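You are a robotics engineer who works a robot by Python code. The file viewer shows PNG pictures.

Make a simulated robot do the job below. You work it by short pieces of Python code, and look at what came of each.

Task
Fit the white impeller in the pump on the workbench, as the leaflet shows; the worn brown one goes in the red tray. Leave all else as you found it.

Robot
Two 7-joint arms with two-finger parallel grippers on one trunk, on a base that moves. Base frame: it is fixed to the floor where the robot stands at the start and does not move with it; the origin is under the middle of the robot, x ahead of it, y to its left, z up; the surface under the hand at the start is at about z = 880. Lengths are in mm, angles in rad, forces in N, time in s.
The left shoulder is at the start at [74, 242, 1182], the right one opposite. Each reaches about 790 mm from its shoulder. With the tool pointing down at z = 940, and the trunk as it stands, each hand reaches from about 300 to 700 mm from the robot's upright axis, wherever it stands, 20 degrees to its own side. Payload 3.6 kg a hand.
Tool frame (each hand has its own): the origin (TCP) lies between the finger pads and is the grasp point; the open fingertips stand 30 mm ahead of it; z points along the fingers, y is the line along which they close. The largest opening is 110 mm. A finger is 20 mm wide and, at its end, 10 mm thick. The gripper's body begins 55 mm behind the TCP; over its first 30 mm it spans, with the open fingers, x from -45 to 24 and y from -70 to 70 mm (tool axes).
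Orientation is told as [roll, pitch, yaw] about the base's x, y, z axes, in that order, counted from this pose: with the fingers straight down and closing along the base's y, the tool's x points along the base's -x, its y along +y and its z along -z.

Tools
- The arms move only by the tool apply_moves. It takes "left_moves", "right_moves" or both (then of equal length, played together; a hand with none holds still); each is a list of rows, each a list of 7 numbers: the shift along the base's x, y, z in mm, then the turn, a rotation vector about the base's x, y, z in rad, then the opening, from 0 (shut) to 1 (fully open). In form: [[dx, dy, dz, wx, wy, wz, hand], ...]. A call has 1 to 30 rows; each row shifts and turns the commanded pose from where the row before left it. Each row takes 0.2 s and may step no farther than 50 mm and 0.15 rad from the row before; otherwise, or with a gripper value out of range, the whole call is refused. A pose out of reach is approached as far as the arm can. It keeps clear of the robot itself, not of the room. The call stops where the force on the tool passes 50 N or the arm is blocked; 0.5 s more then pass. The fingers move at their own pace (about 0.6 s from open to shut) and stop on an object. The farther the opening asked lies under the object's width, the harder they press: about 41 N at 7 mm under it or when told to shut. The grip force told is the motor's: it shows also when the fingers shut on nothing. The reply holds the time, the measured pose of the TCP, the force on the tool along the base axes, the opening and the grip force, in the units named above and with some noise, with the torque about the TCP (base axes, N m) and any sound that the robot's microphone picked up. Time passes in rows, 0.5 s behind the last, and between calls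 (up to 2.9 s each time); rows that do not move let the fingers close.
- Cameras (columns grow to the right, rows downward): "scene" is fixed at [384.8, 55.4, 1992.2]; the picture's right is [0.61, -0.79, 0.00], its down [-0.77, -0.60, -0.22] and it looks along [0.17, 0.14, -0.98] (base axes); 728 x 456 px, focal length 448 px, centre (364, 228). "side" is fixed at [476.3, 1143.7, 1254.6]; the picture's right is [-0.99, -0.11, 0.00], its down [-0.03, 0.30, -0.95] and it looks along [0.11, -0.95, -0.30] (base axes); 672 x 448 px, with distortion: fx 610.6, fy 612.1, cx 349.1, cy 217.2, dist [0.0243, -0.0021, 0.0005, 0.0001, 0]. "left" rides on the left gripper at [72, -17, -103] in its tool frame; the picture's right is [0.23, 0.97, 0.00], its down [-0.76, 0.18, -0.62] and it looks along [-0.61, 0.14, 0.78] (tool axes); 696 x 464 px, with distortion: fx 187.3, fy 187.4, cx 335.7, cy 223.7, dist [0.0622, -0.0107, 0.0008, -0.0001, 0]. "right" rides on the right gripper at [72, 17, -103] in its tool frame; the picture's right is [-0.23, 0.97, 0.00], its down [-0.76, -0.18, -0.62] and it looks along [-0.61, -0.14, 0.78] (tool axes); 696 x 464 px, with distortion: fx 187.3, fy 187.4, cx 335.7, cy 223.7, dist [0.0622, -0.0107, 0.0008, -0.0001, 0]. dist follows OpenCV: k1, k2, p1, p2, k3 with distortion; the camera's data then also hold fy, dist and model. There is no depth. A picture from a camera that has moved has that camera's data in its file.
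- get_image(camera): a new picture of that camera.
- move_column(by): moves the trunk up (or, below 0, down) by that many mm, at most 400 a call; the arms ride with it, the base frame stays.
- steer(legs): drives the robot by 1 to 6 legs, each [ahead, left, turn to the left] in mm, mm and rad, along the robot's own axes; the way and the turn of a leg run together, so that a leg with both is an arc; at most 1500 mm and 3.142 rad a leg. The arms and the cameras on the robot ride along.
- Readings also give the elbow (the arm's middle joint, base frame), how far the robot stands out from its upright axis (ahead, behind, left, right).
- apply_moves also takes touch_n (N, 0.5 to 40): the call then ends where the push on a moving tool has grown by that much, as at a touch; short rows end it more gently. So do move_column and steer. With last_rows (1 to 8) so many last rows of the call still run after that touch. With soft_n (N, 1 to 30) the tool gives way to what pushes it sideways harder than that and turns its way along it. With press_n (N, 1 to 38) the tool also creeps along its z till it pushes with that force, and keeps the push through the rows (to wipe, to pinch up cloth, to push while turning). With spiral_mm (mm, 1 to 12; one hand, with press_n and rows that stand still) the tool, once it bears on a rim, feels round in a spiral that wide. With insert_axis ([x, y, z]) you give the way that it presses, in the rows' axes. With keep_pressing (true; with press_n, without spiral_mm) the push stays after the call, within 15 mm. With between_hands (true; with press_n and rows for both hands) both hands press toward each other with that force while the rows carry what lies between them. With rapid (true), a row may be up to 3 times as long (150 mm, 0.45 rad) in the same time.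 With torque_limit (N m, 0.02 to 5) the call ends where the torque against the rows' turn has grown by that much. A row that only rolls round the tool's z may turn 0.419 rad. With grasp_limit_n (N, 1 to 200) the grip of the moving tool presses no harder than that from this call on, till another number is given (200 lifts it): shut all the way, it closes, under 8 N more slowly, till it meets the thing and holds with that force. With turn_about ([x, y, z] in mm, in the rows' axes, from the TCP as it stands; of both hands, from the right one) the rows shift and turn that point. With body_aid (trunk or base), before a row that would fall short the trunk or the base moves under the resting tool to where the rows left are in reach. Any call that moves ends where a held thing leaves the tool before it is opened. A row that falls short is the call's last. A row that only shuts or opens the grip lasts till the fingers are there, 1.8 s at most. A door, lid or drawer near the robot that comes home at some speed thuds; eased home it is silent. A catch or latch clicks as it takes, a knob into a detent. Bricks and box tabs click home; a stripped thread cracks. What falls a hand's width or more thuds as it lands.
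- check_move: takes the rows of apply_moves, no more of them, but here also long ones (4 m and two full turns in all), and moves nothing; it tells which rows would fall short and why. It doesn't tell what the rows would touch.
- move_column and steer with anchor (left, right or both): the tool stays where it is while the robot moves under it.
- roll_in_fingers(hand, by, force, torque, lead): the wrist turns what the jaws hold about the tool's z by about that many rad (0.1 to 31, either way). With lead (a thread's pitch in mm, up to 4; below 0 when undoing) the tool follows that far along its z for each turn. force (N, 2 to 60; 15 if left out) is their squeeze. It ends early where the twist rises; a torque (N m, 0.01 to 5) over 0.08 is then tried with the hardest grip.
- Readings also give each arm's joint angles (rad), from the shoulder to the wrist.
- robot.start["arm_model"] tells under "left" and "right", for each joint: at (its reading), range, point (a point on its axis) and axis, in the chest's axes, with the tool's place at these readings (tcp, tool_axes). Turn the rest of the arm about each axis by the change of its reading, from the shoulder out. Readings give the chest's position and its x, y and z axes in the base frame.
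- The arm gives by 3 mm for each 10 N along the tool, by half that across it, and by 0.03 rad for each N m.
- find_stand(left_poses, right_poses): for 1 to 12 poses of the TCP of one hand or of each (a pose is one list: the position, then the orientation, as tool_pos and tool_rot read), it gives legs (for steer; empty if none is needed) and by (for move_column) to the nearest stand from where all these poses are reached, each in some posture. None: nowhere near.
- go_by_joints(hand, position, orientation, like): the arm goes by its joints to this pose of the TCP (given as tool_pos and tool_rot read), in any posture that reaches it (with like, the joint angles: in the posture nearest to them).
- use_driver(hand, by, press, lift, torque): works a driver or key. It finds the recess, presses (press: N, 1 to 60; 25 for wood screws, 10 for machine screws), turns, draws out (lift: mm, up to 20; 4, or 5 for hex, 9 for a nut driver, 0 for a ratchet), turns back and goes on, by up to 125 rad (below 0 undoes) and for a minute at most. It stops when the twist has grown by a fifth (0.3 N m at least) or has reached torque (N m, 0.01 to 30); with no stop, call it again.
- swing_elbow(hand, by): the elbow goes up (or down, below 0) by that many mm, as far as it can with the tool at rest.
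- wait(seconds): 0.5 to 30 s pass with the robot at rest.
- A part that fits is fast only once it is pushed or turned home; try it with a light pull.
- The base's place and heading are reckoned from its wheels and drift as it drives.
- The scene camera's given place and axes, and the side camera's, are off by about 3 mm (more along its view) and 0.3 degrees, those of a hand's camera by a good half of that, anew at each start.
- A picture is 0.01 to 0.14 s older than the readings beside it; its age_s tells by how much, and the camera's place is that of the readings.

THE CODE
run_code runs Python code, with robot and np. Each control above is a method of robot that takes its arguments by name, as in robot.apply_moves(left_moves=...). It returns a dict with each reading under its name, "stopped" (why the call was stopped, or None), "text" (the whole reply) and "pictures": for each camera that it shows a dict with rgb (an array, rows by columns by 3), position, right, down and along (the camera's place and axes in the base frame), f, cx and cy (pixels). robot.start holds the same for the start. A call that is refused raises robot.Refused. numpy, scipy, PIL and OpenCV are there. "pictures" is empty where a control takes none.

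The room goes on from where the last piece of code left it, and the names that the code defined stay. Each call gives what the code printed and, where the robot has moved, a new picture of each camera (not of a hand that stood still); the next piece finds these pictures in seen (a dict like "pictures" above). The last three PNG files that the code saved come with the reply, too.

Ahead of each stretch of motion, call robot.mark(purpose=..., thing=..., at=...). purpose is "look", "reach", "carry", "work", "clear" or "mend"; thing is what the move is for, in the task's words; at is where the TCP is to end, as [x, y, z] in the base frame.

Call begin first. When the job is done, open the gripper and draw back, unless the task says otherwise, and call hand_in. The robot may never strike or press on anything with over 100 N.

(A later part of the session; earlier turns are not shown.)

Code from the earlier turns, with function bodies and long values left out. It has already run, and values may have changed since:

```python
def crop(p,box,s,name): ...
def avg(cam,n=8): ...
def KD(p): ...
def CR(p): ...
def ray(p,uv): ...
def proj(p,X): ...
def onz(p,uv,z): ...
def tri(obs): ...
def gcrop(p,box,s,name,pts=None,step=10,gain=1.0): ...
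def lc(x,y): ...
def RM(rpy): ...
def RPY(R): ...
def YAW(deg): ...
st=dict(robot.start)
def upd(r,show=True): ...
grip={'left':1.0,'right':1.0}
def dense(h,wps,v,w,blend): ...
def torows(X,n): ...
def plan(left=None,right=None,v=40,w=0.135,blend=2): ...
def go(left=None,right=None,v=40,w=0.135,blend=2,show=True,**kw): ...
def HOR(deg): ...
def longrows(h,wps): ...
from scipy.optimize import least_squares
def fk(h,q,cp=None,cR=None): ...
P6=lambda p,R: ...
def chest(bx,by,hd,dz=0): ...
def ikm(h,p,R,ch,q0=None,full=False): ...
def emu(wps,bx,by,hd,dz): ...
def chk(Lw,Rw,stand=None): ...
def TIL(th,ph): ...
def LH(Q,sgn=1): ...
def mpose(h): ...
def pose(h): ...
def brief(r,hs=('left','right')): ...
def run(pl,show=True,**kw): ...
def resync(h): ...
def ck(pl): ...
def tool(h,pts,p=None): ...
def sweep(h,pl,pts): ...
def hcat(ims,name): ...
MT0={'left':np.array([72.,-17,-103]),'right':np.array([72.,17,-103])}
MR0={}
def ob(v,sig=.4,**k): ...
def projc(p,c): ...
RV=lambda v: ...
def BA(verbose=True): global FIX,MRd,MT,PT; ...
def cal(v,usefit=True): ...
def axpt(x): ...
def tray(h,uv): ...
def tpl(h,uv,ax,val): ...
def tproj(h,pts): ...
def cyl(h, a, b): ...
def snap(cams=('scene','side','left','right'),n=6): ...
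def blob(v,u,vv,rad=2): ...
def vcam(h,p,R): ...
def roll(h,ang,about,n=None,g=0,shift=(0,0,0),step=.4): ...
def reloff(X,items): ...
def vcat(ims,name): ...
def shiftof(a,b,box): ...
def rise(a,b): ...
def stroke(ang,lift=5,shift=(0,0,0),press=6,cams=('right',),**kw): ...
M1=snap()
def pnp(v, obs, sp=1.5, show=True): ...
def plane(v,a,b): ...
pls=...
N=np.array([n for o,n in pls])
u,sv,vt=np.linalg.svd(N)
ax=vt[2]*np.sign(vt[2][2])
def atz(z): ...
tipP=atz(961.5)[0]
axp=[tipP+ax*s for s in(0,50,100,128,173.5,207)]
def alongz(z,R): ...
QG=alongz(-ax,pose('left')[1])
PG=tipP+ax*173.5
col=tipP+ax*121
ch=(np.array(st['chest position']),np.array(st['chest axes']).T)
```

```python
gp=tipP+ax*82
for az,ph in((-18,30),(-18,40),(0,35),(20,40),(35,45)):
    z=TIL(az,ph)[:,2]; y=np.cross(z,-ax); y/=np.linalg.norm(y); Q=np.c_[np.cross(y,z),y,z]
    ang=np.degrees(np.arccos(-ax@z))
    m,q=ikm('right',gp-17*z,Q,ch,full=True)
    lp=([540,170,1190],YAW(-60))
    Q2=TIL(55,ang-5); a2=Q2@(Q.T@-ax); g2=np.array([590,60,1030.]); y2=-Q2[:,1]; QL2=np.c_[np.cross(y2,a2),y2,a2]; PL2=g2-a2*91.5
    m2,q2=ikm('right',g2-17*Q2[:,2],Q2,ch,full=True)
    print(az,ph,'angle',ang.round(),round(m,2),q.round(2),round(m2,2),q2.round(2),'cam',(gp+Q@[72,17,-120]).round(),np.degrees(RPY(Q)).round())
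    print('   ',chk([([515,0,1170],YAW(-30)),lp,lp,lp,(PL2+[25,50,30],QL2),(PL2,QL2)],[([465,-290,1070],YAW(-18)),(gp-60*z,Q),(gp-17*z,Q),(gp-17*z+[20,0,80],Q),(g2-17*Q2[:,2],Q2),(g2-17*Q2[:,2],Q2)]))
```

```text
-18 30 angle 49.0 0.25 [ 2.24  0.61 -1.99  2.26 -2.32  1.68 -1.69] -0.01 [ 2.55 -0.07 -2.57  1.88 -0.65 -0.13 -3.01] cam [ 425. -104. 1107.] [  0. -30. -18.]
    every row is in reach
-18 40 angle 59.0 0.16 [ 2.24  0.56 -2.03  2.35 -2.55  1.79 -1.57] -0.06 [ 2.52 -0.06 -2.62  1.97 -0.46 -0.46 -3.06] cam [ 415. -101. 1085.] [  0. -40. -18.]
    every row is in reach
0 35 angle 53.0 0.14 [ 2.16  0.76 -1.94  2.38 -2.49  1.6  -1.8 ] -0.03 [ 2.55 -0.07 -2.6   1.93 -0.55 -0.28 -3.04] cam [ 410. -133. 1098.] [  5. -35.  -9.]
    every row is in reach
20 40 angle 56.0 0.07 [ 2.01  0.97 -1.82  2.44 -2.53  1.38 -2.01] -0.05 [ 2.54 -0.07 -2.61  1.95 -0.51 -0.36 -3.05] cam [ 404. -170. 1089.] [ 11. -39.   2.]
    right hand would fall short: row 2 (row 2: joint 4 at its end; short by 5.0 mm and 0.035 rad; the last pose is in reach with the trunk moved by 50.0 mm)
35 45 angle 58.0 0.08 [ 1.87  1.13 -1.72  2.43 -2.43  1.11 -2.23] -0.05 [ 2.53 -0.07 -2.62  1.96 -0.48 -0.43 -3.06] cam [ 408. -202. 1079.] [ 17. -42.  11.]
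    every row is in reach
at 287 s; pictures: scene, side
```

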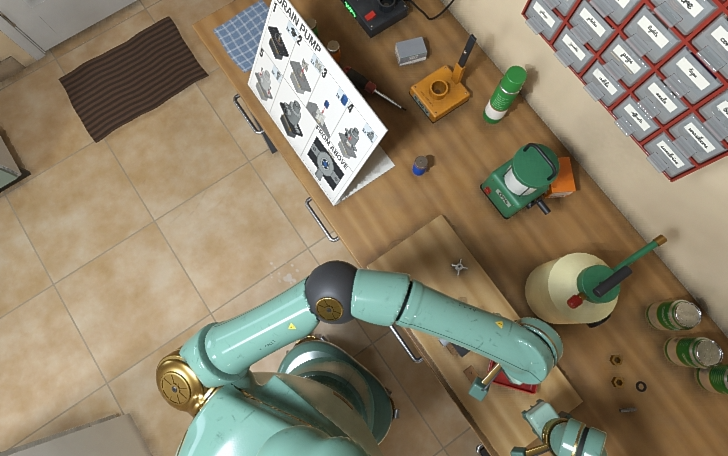

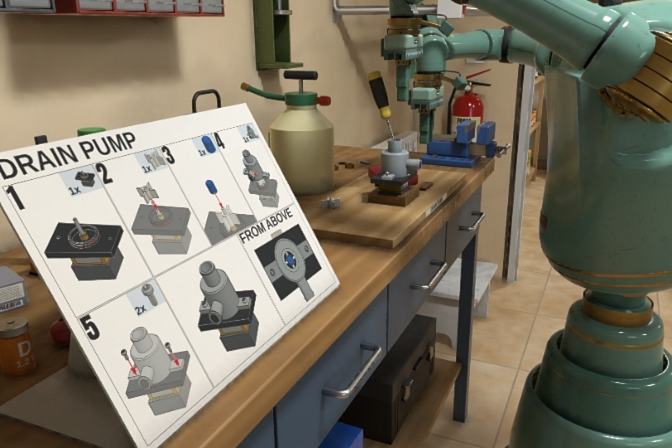

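```python
gp=tipP+ax*74
z=TIL(-18,40)[:,2]; y=np.cross(z,-ax); y/=np.linalg.norm(y); QS=np.c_[np.cross(y,z),y,z]
grip['left']=0.1
pl=plan(left=[([505,-20,1165],YAW(-25),.3),([540,170,1190],YAW(-70),.5)],right=[([460,-300,1070],TIL(-18,12),.28),(gp-65*z,QS,.28),(gp-45*z,QS,.28)],blend=2)
print(sweep('right',pl,[[0,0,30],[-45,0,-55]]))
if ck(pl):
    robot.mark(purpose='mend',thing='screwdriver',at=list(map(float,gp-17*z)))
    r=run(pl); M2=snap()
    axp=[tipP+ax*s for s in(0,50,74,100,128,173.5,207)]
    hcat([gcrop(cal(M2['side']),(355,40,455,190),7,None,gain=1.3,pts=axp),gcrop(cal(M2['right']),(250,60,430,270),5,None,gain=1.3,pts=axp)],'a.png')
```

```text
[[ 456 -333  984  497 -346 1070]
 [ 458 -326  997  496 -338 1084]
 [ 462 -314 1017  494 -324 1107]
 [ 468 -297 1033  492 -305 1126]
 [ 474 -275 1043  492 -280 1137]
 [ 482 -249 1046  492 -252 1142]
 [ 490 -223 1049  492 -224 1145]
 [ 498 -197 1052  493 -195 1148]
 [ 507 -174 1054  494 -170 1149]
 [ 515 -159 1051  498 -154 1145]
 [ 522 -154 1046  502 -148 1140]
 [ 524 -155 1043  505 -149 1137]]
12 every row is in reach
t 290.2 stopped: None
  left [539.1, 168.6, 1189.2] [0.0, -0.003, -1.213] dcmd [-0.9 -1.4 -0.8] [-0.003 -0.001  0.009] F [-0.5, -0.8, 0.1] T [-0.02, 0.0, -0.02] open 55.2 0.0 q [2.185, 0.649, -1.562, 1.707, 2.798, -2.257, 0.707]
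  right [504.5, -149.5, 1067.9] [-0.003, -0.695, -0.316] dcmd [-1.5 -0.7  1.9] [-0.003  0.004 -0.002] F [0.3, 0.2, 0.0] T [0.06, 0.0, 0.02] open 29.1 0.0 q [2.133, 0.581, -1.845, 2.405, -2.642, 2.032, -1.698]
  > left joints allow a turn about the tool's z of: [3.84, -2.793]
  > right joints allow a turn about the tool's z of: [4.887, -1.92]
at 290 s; pictures: scene, right, left, side, a.png
```

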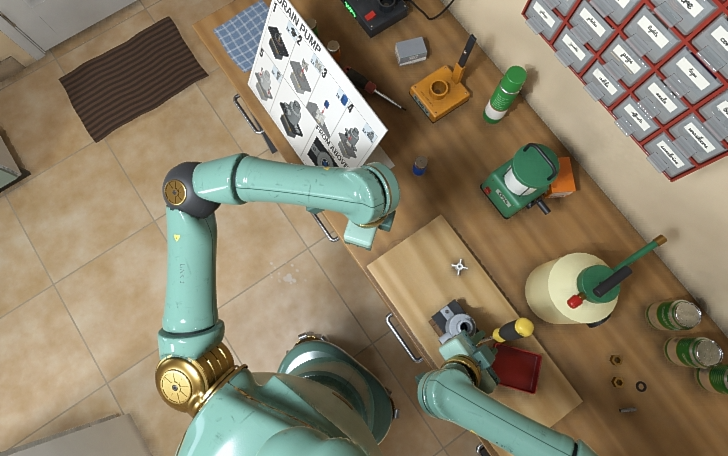

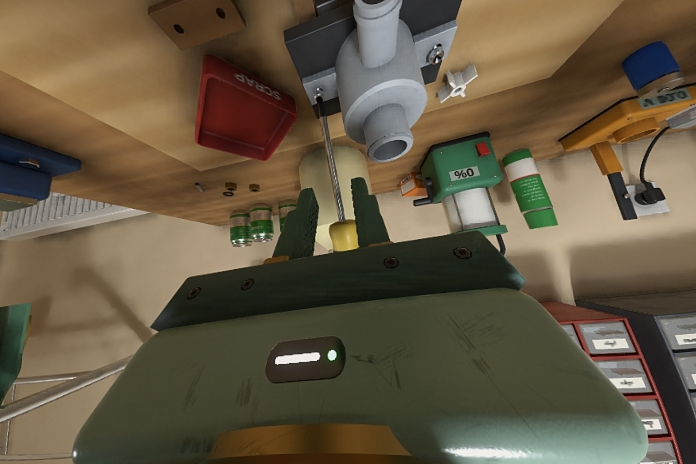

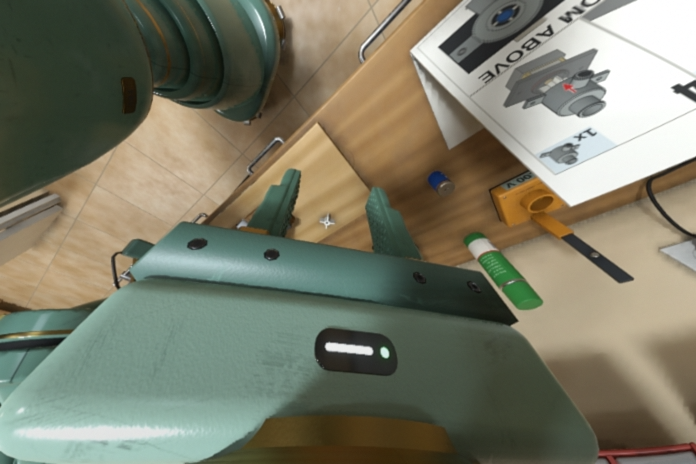

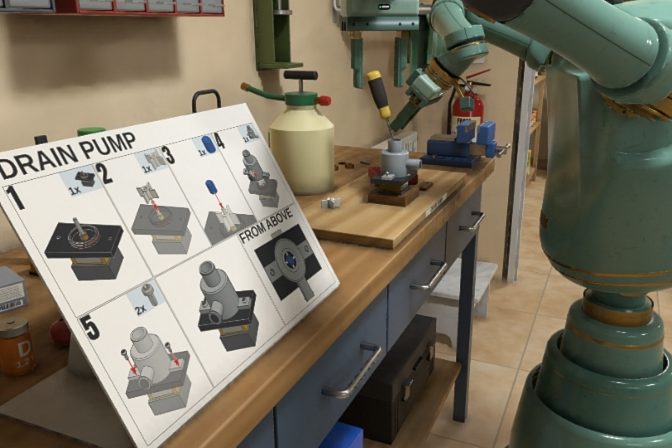

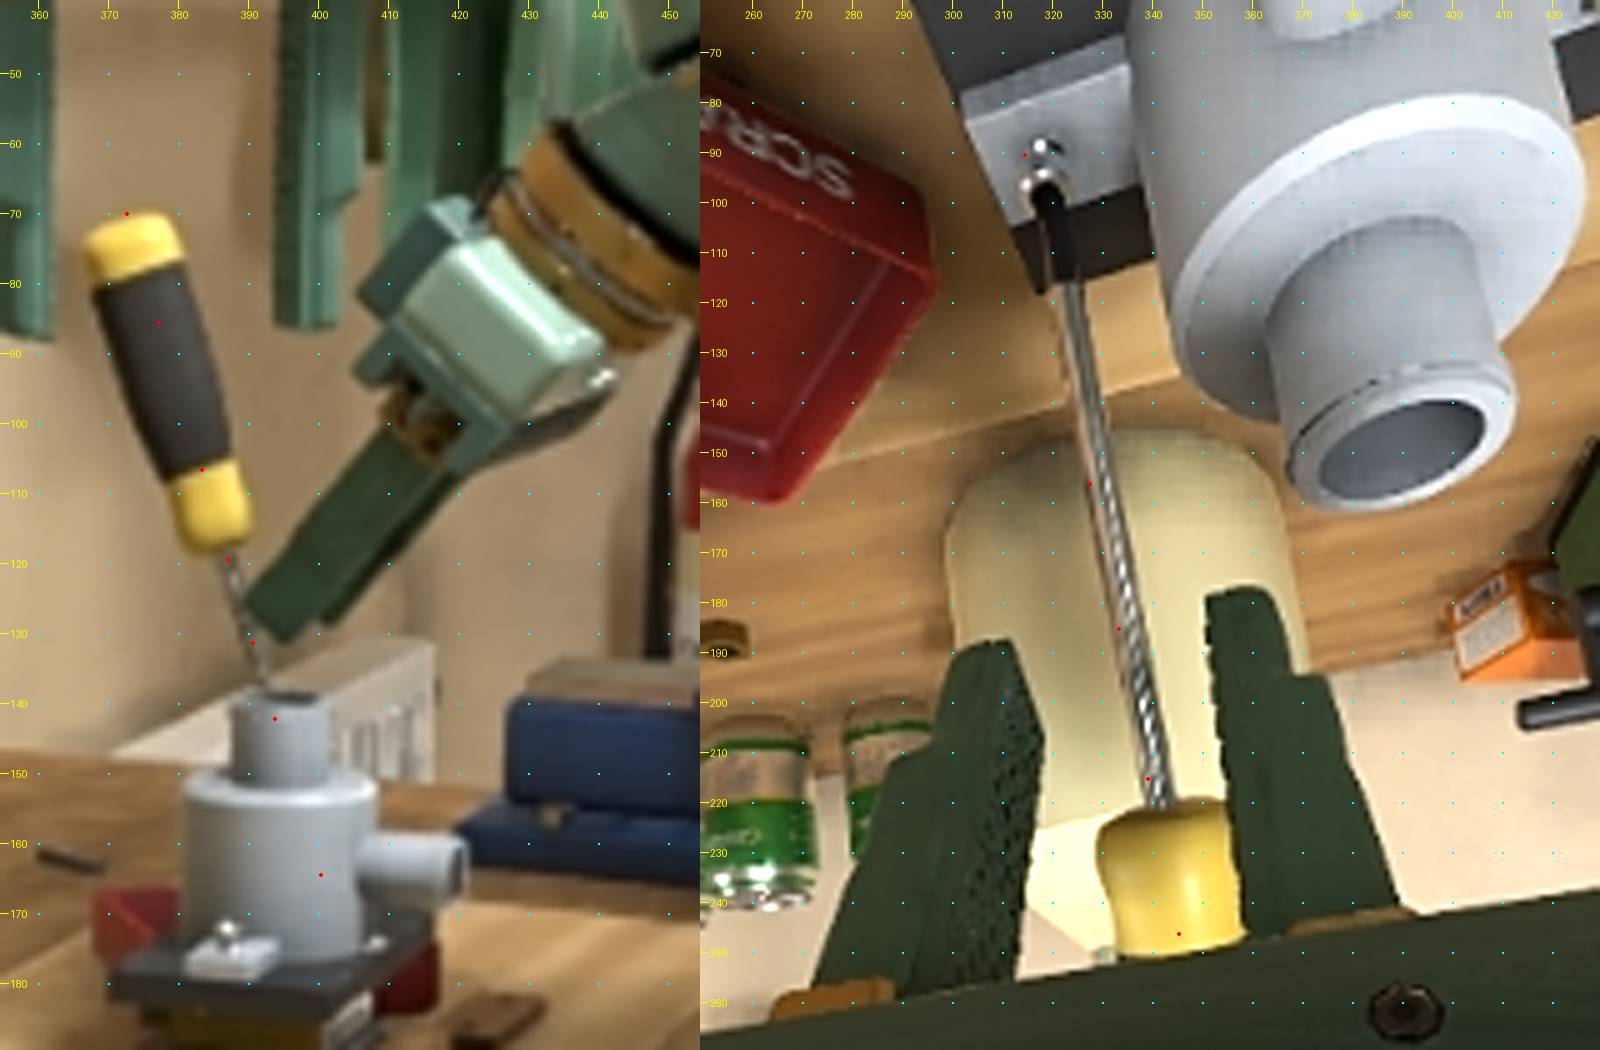

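```python
p1=pose('right')[0]+29.5*QS[:,2]+2*QS[:,1]
pl=plan(right=[(p1,None,.14)],v=14); pl['right_moves']+=[[0]*7]*2
r=run(pl); M3=snap(('right','side'),3)
if r['right_opening']>3:
    Rr=RV(QS[:,1]*np.radians(-3)); ax2=Rr@ax; print(ax2)
    p2=tipP+Rr@(p1-tipP)
    pl=plan(right=[(p2+ax2*1.0,Rr@QS,0),(p2+ax2*14,None,0)],v=4,w=.02,blend=1)
    if ck(pl): r=run(pl)
    M4=snap(('right','side'))
    hcat([gcrop(v['right'],(270,0,480,270),4,None,gain=1.3) for v in(M3,M4)],'a.png')
```

```text
t 292.1 stopped: None
  left [539.1, 168.4, 1189.2] [0.0, -0.003, -1.211] dcmd [-0.9 -1.6 -0.8] [-0.003 -0.001  0.011] F [-0.3, 0.8, 0.0] T [-0.03, 0.02, 0.03] open 55.2 0.0 q [2.189, 0.649, -1.564, 1.707, 2.801, -2.257, 0.71]
  right [523.2, -153.1, 1044.9] [-0.004, -0.697, -0.313] dcmd [-1.4 -0.3  1.4] [-0.004  0.003  0.001] F [0.0, -1.9, -0.4] T [-0.16, -0.03, 0.03] open 4.9 40.9 q [2.098, 0.588, -1.916, 2.354, -2.69, 1.948, -1.681]
  > left_mean force: [0.1, -0.1, -0.23]
  > right_mean force: [0.12, -2.11, -0.15]
  > right joints allow a turn about the tool's z of: [4.887, -1.92]
[ 0.25735433 -0.08599962  0.96248263]
7 every row is in reach
t 294.1 stopped: None
  left [539.2, 168.6, 1189.1] [0.0, -0.003, -1.211] dcmd [-0.8 -1.4 -0.9] [-0.003 -0.001  0.011] F [0.1, 0.5, 0.3] T [-0.03, -0.01, 0.02] open 55.2 0.0 q [2.192, 0.649, -1.564, 1.705, 2.805, -2.258, 0.71]
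  right [523.3, -153.1, 1059.6] [-0.002, -0.749, -0.314] dcmd [-0.8 -0.5  2.1] [-0.003  0.002  0.001] F [1.0, 0.2, -1.5] T [0.01, -0.01, 0.02] open 4.9 40.7 q [2.199, 0.557, -1.972, 2.374, -2.655, 1.911, -1.62]
  > right joints allow a turn about the tool's z of: [4.712, -2.094]
at 294 s; pictures: scene, right, side, a.png
```

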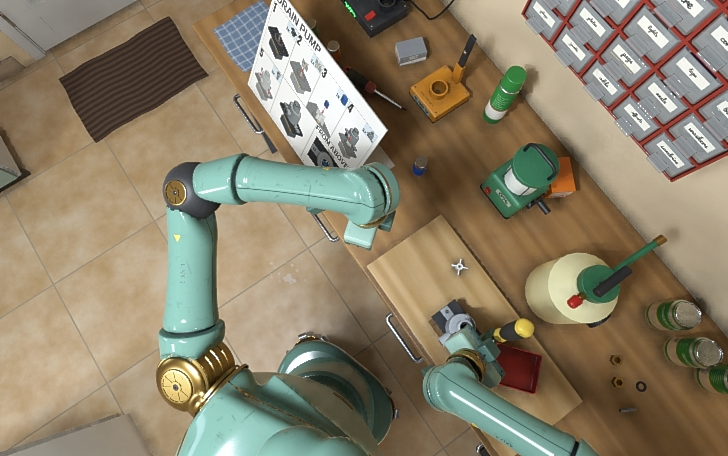

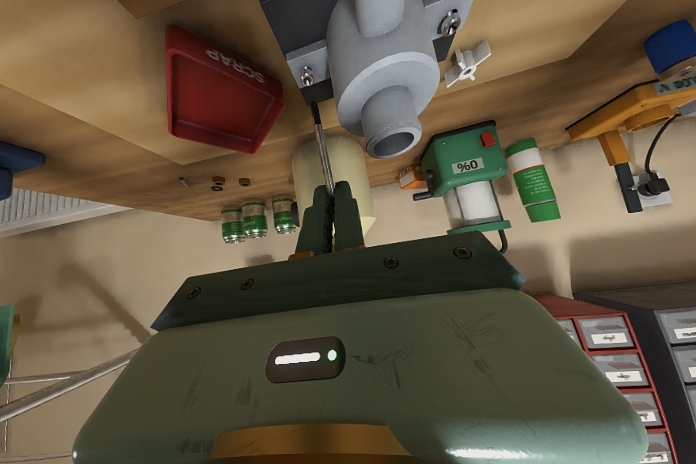

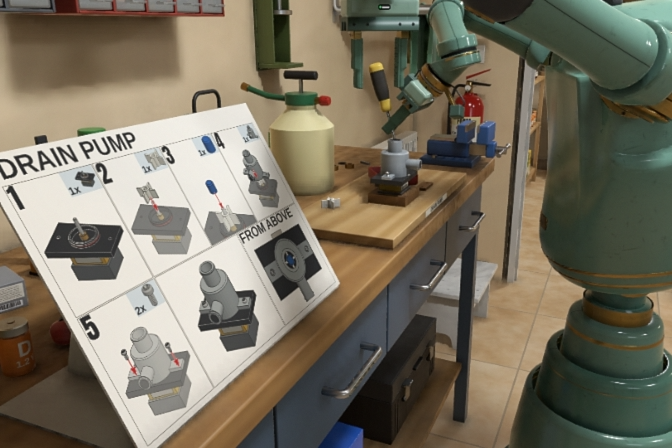

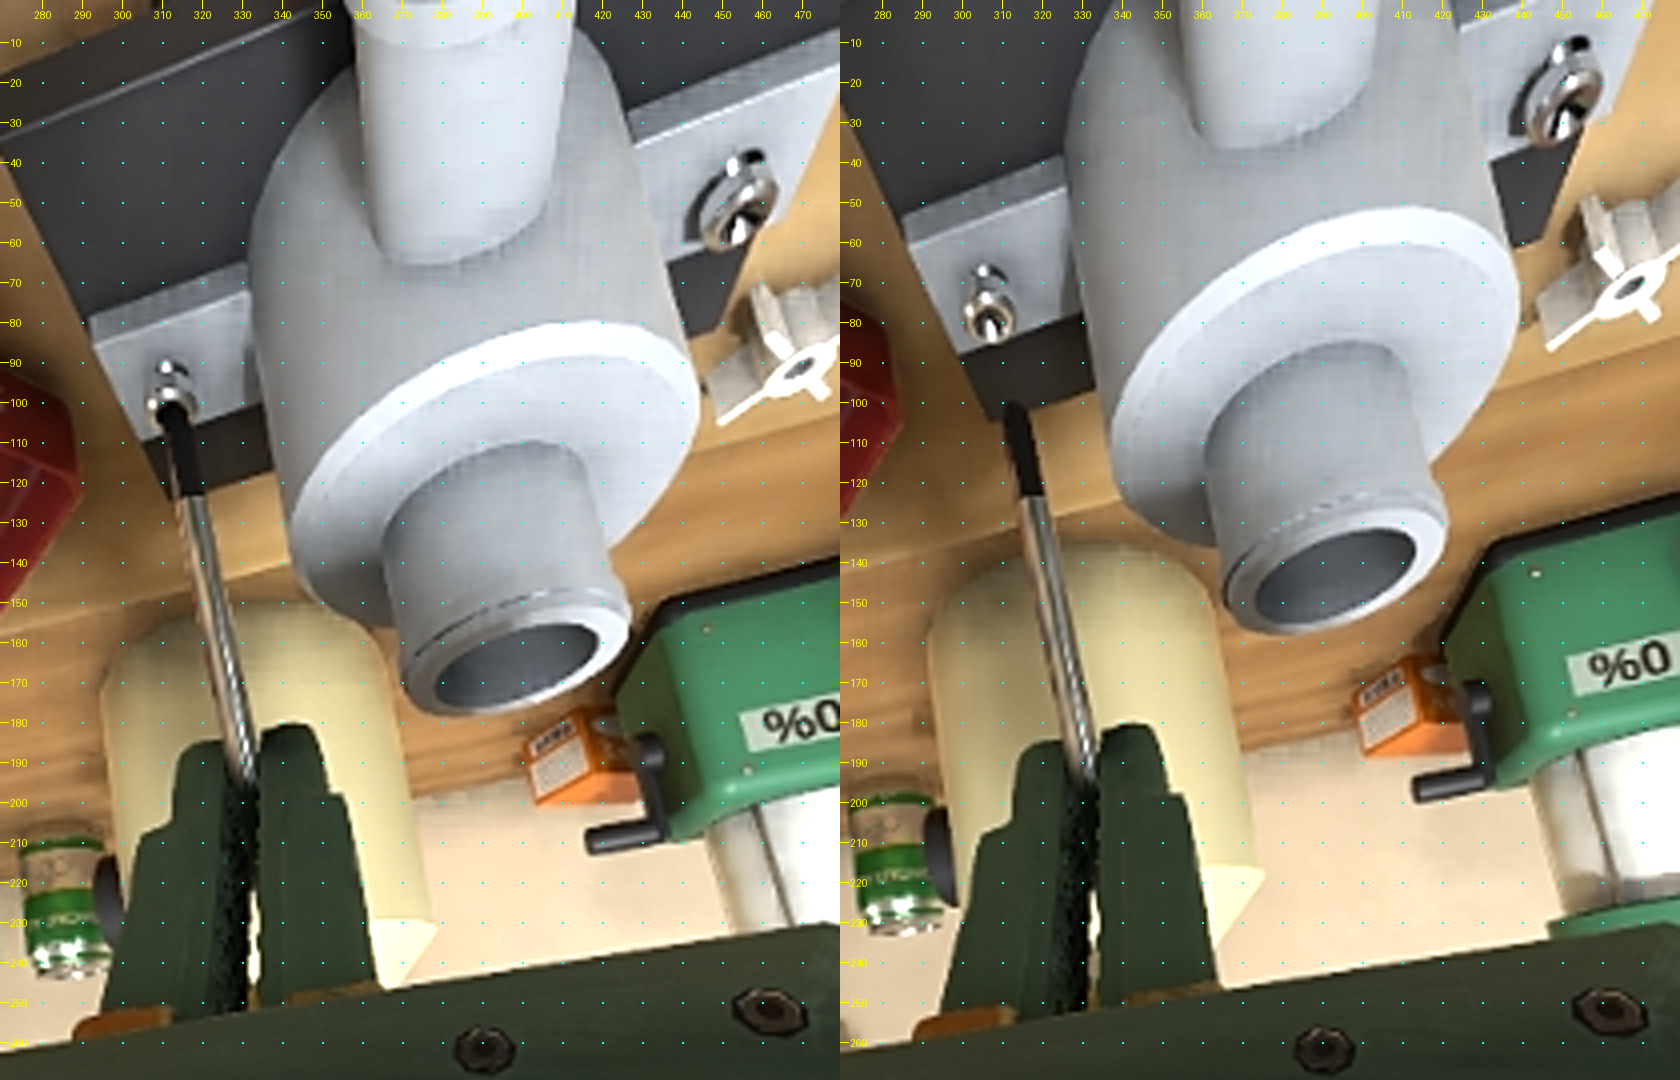

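```python
hcat([gcrop(M4['right'],(278,45,338,110),14,None,gain=1.3,step=5),gcrop(M3['right'],(420,0,492,75),13,None,gain=1.3,step=5)],'a.png')
hcat([gcrop(M2['right'],(278,20,345,125),10,None,gain=1.5,step=5),gcrop(M2['right'],(405,0,470,95),11,None,gain=1.5,step=5)],'b.png')
axs=[QS.T@(tipP+ax*s-p1) for s in(0,50,74,100,128,173.5,207)]
hcat([gcrop(cal(M4['side']),(360,55,420,145),10,None,gain=1.3,pts=tool('right',axs)),gcrop(cal(M4['scene']),(490,308,545,353),16,None,pts=tool('right',axs))],'c.png')
```

```text
Traceback (most recent call last):
  File "code47", line 5, in <module>
    hcat([gcrop(cal(M4['side']),(360,55,420,145),10,None,gain=1.3,pts=tool('right',axs)),gcrop(cal(M4['scene']),(490,308,545,353),16,None,pts=tool('right',axs))],'c.png')
                                                                                                   ~~^^^^^^^^^
KeyError: 'scene'
at 294 s; pictures: a.png, b.png
```

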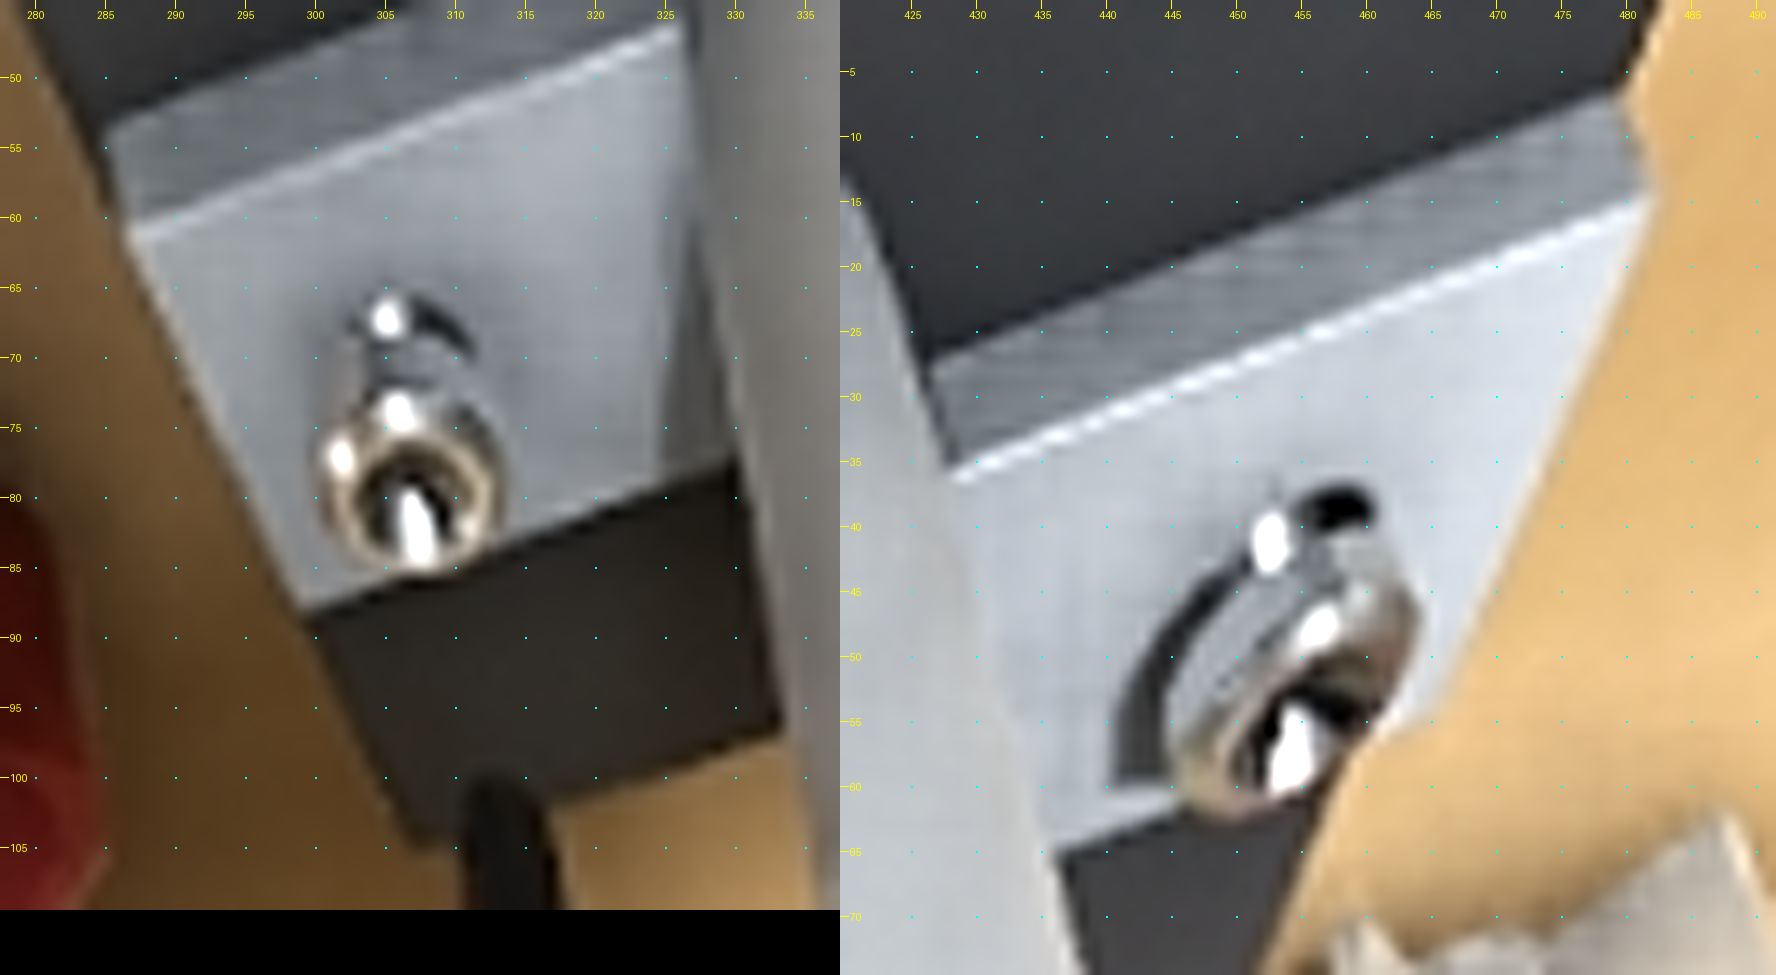

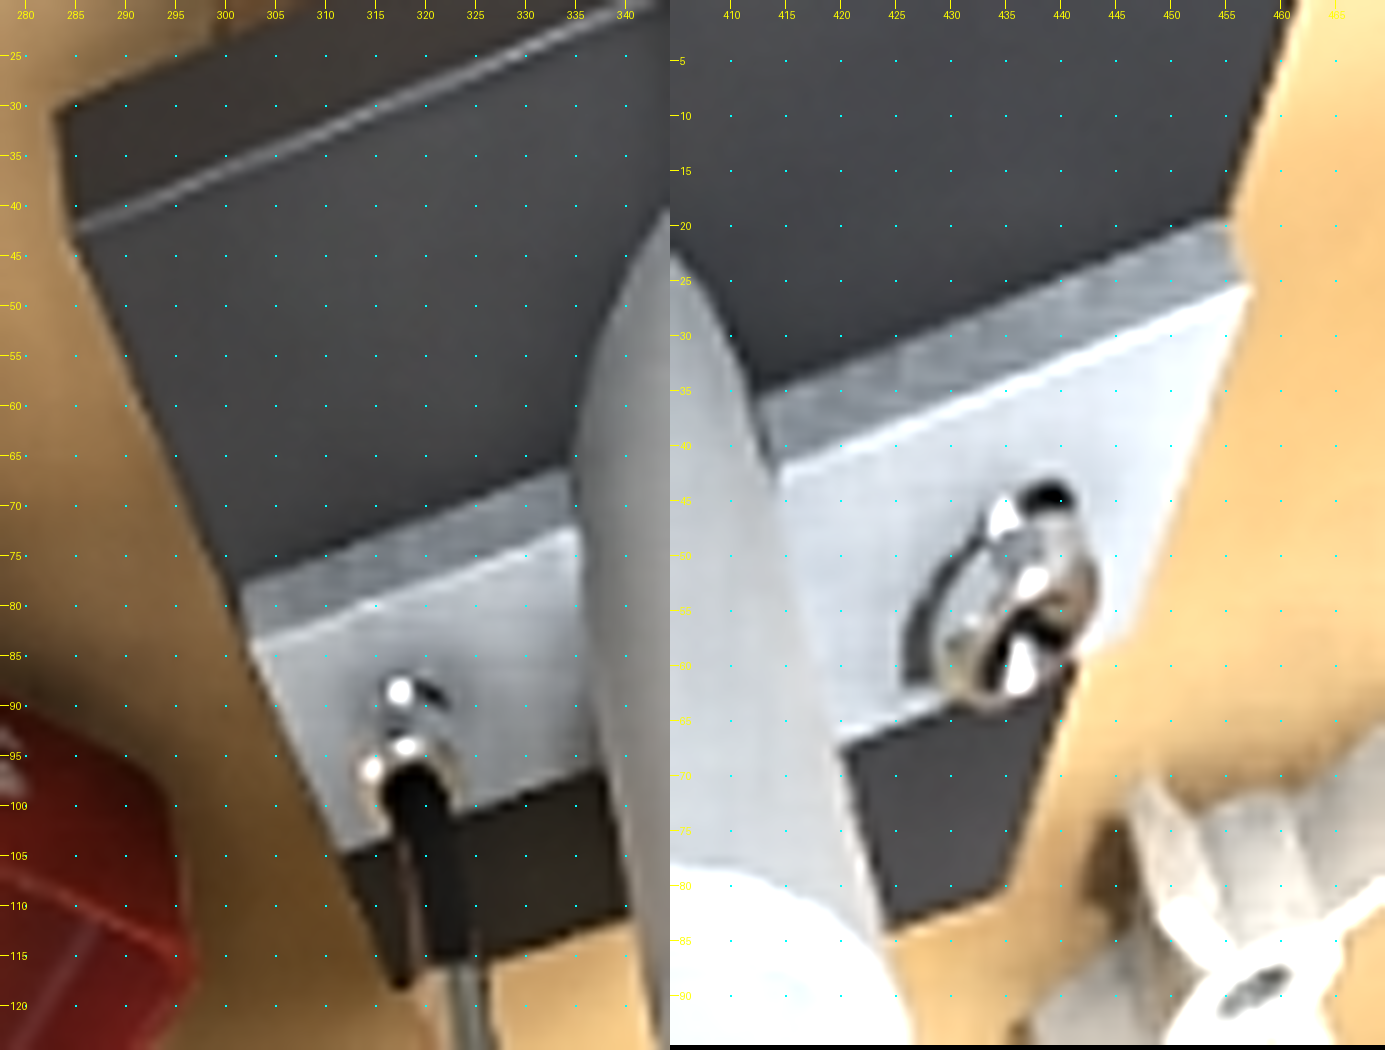

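```python
M4=snap()
hcat([gcrop(cal(M4['side']),(360,55,420,145),10,None,gain=1.3,pts=tool('right',axs)),gcrop(cal(M4['scene']),(490,308,545,353),16,None,pts=tool('right',axs))],'c.png')
a_t=QS.T@-ax; print(a_t,axs[0],tpl('right',(313,100),1,0))
for g2 in([590,60,1020.],[610,50,1010.]):
  for th,ph in((20,45),(35,45),(45,50),(10,50)):
    g2=np.array(g2);Q2=TIL(th,ph); a2=Q2@a_t; y2=RV(-a2*np.radians(15))@-Q2[:,1]; QL2=np.c_[np.cross(y2,a2),y2,a2]; PL2=g2-a2*99.5
    m2,q2=ikm('right',g2-17*Q2[:,2],Q2,ch,full=True); m,q=ikm('left',PL2,QL2,ch,full=True)
    print(g2,th,ph,round(m2,2),q2.round(2),round(m,2),q.round(2))
    lp=([540,200,1190],YAW(-110))
    print('   ',chk([lp,lp,lp,(PL2+[15,40,50],QL2),(PL2,QL2)],[([560,-150,1140],TIL(-10,40)),([580,-40,1140],TIL(0,40)),(g2-17*Q2[:,2],Q2),(g2-17*Q2[:,2],Q2),(g2-17*Q2[:,2],Q2)]))
```

```text
[ 8.54855693e-01 -7.02581260e-18  5.18865825e-01] [63.25932129 -2.         53.89607102] [59.7  0.  58.8]
[ 590.   60. 1020.] 20 45 0.42 [ 2.26  0.03 -2.14  1.92 -2.44  1.07 -1.56] 0.1 [ 1.84  0.23 -1.36  1.12  2.76 -2.45 -0.6 ]
    left hand would fall short: row 4 (row 4: joint 5 at its end; short by 56.0 mm and 0.279 rad; another posture of the arm reaches the last pose)
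[ 590.   60. 1020.] 35 45 0.41 [ 2.23  0.15 -2.15  1.95 -2.45  0.83 -1.72] 0.16 [ 1.8   0.29 -1.29  1.21  2.7  -2.4  -0.35]
    left hand would fall short: row 4 (row 4: joint 5 at its end; short by 10.0 mm and 0.035 rad; another posture of the arm reaches the last pose)
[ 590.   60. 1020.] 45 50 0.27 [ 2.02  0.34 -1.98  1.98 -2.59  0.84 -2.  ] 0.26 [ 1.83  0.32 -1.32  1.34  2.6  -2.31 -0.17]
    every row is in reach
[ 590.   60. 1020.] 10 50 0.33 [ 2.27 -0.07 -2.16  1.91 -2.53  1.27 -1.39] 0.17 [ 1.88  0.24 -1.4   1.22  2.69 -2.39 -0.76]
    every row is in reach
[ 610.   50. 1010.] 20 45 0.4 [ 2.22  0.07 -2.16  1.88 -2.46  1.04 -1.59] 0.16 [ 1.79  0.14 -1.26  0.96  2.7  -2.55 -0.61]
    left hand would fall short: row 4 (row 4: joint 5 at its end; short by 31.0 mm and 0.14 rad; another posture of the arm reaches the last pose)
[ 610.   50. 1010.] 35 45 0.41 [ 2.18  0.19 -2.15  1.9  -2.45  0.81 -1.79] 0.22 [ 1.75  0.2  -1.2   1.07  2.64 -2.49 -0.36]
    every row is in reach
[ 610.   50. 1010.] 45 50 0.3 [ 1.96  0.37 -1.96  1.93 -2.57  0.8  -2.08] 0.31 [ 1.76  0.24 -1.23  1.21  2.55 -2.4  -0.17]
    every row is in reach
[ 610.   50. 1010.] 10 50 0.33 [ 2.27 -0.07 -2.22  1.88 -2.53  1.18 -1.35] 0.23 [ 1.81  0.15 -1.31  1.08  2.63 -2.49 -0.76]
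    every row is in reach
at 294 s; pictures: scene, side, c.png
```

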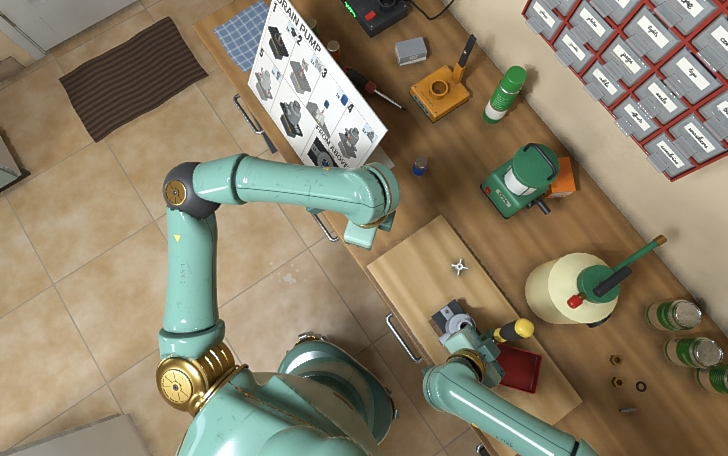

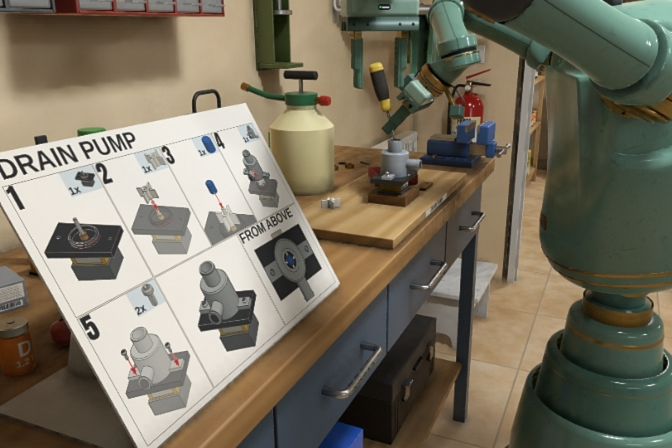

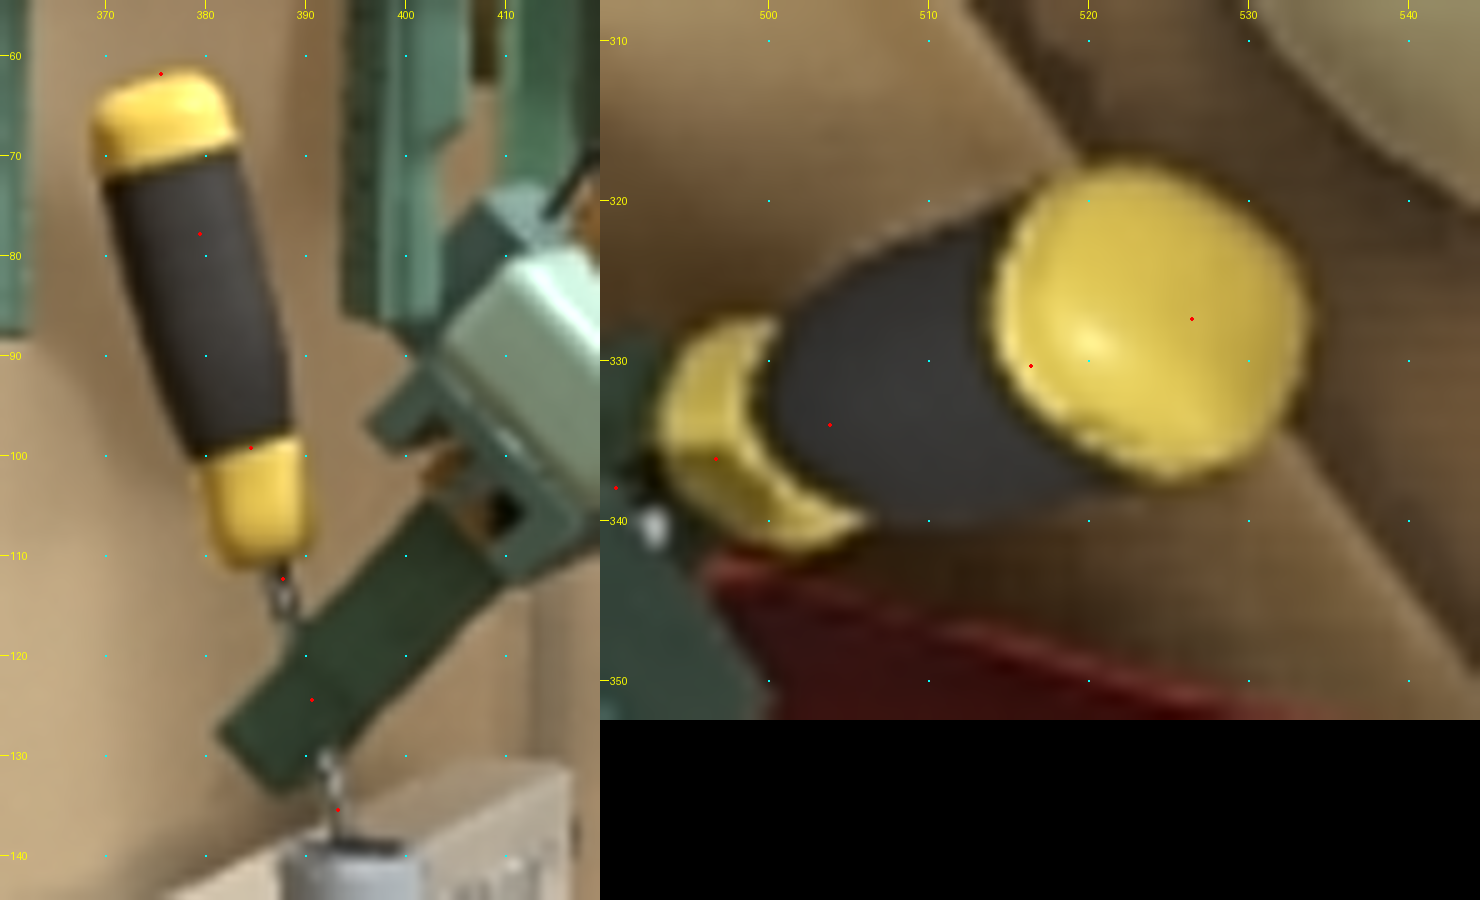

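```python
g2=np.array([610,62,1010.]);Q2=TIL(45,50); a2=Q2@a_t; y2=RV(-a2*np.radians(22))@-Q2[:,1]; QL2=np.c_[np.cross(y2,a2),y2,a2]
P2=g2-15.5*Q2[:,2]; PL2=g2-a2*99.5
pl=plan(left=[([600,200,1160],YAW(-110),.55)],right=[([540,-157,1135],None,0),([580,-30,1130],TIL(5,42),0),(P2+[0,0,50],TIL(32,48),0),(P2,Q2,0)],v=30,w=.11,blend=3)
print(sweep('right',pl,[axs[0],[72,17,-103],axs[-1]]))
if ck(pl):
    robot.mark(purpose='mend',thing='screwdriver',at=list(map(float,P2)))
    r=run(pl); N1=snap()
    axs=[np.array([p[0],0,p[2]]) for p in axs]; AX=tool('right',axs)
    hcat([gcrop(cal(N1['side']),(310,80,380,210),8,None,gain=1.3,pts=AX),gcrop(cal(N1['scene']),(395,205,455,275),12,None,pts=AX),gcrop(cal(N1['right']),(290,85,360,210),6,None,pts=AX)],'a.png')
```

```text
[[ 516 -152  980  414  -99 1089  569 -169 1179]
 [ 518 -152  994  416  -99 1103  572 -170 1193]
 [ 523 -153 1017  421 -100 1126  577 -171 1216]
 [ 530 -148 1038  427  -97 1146  584 -164 1237]
 [ 537 -132 1049  432  -87 1158  592 -146 1248]
 [ 545 -108 1051  437  -72 1160  602 -118 1249]
 [ 554  -81 1050  443  -54 1159  612  -86 1248]
 [ 562  -55 1047  450  -38 1158  621  -54 1246]
 [ 570  -32 1041  456  -26 1151  627  -26 1240]
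 [ 578  -12 1031  462  -18 1139  631   -1 1231]
 [ 585    7 1018  468  -12 1123  632   21 1219]
 [ 591   26 1005  475   -6 1107  633   43 1207]
 [ 597   40  989  483   -5 1089  632   60 1192]
 [ 601   49  970  490   -8 1067  631   70 1174]
 [ 603   52  952  496  -16 1048  628   74 1157]
 [ 603   52  941  500  -21 1035  626   75 1145]
 [ 603   53  937  501  -23 1031  626   75 1141]]
17 every row is in reach
t 297.9 stopped: None
  left [598.7, 199.2, 1159.3] [-0.004, 0.003, -1.915] dcmd [-1.3 -0.8 -0.7] [0.004 0.003 0.005] F [-0.2, 0.4, 0.9] T [0.01, 0.0, 0.06] open 61.0 0.1 q [1.995, 0.623, -1.431, 1.503, 2.693, -2.405, -0.073]
  right [600.9, 52.5, 1022.4] [-0.008, -0.87, 0.787] dcmd [-0.7 -1.1  2.4] [-0.006 -0.002 -0.005] F [0.0, -0.4, -0.5] T [-0.04, 0.0, -0.04] open 4.9 40.5 q [1.824, 0.374, -1.801, 1.904, -2.583, 0.944, -2.26]
  > left joints allow a turn about the tool's z of: [3.142, -3.665]
  > right joints allow a turn about the tool's z of: [5.934, -1.745]
at 298 s; pictures: scene, right, left, side, a.png
```

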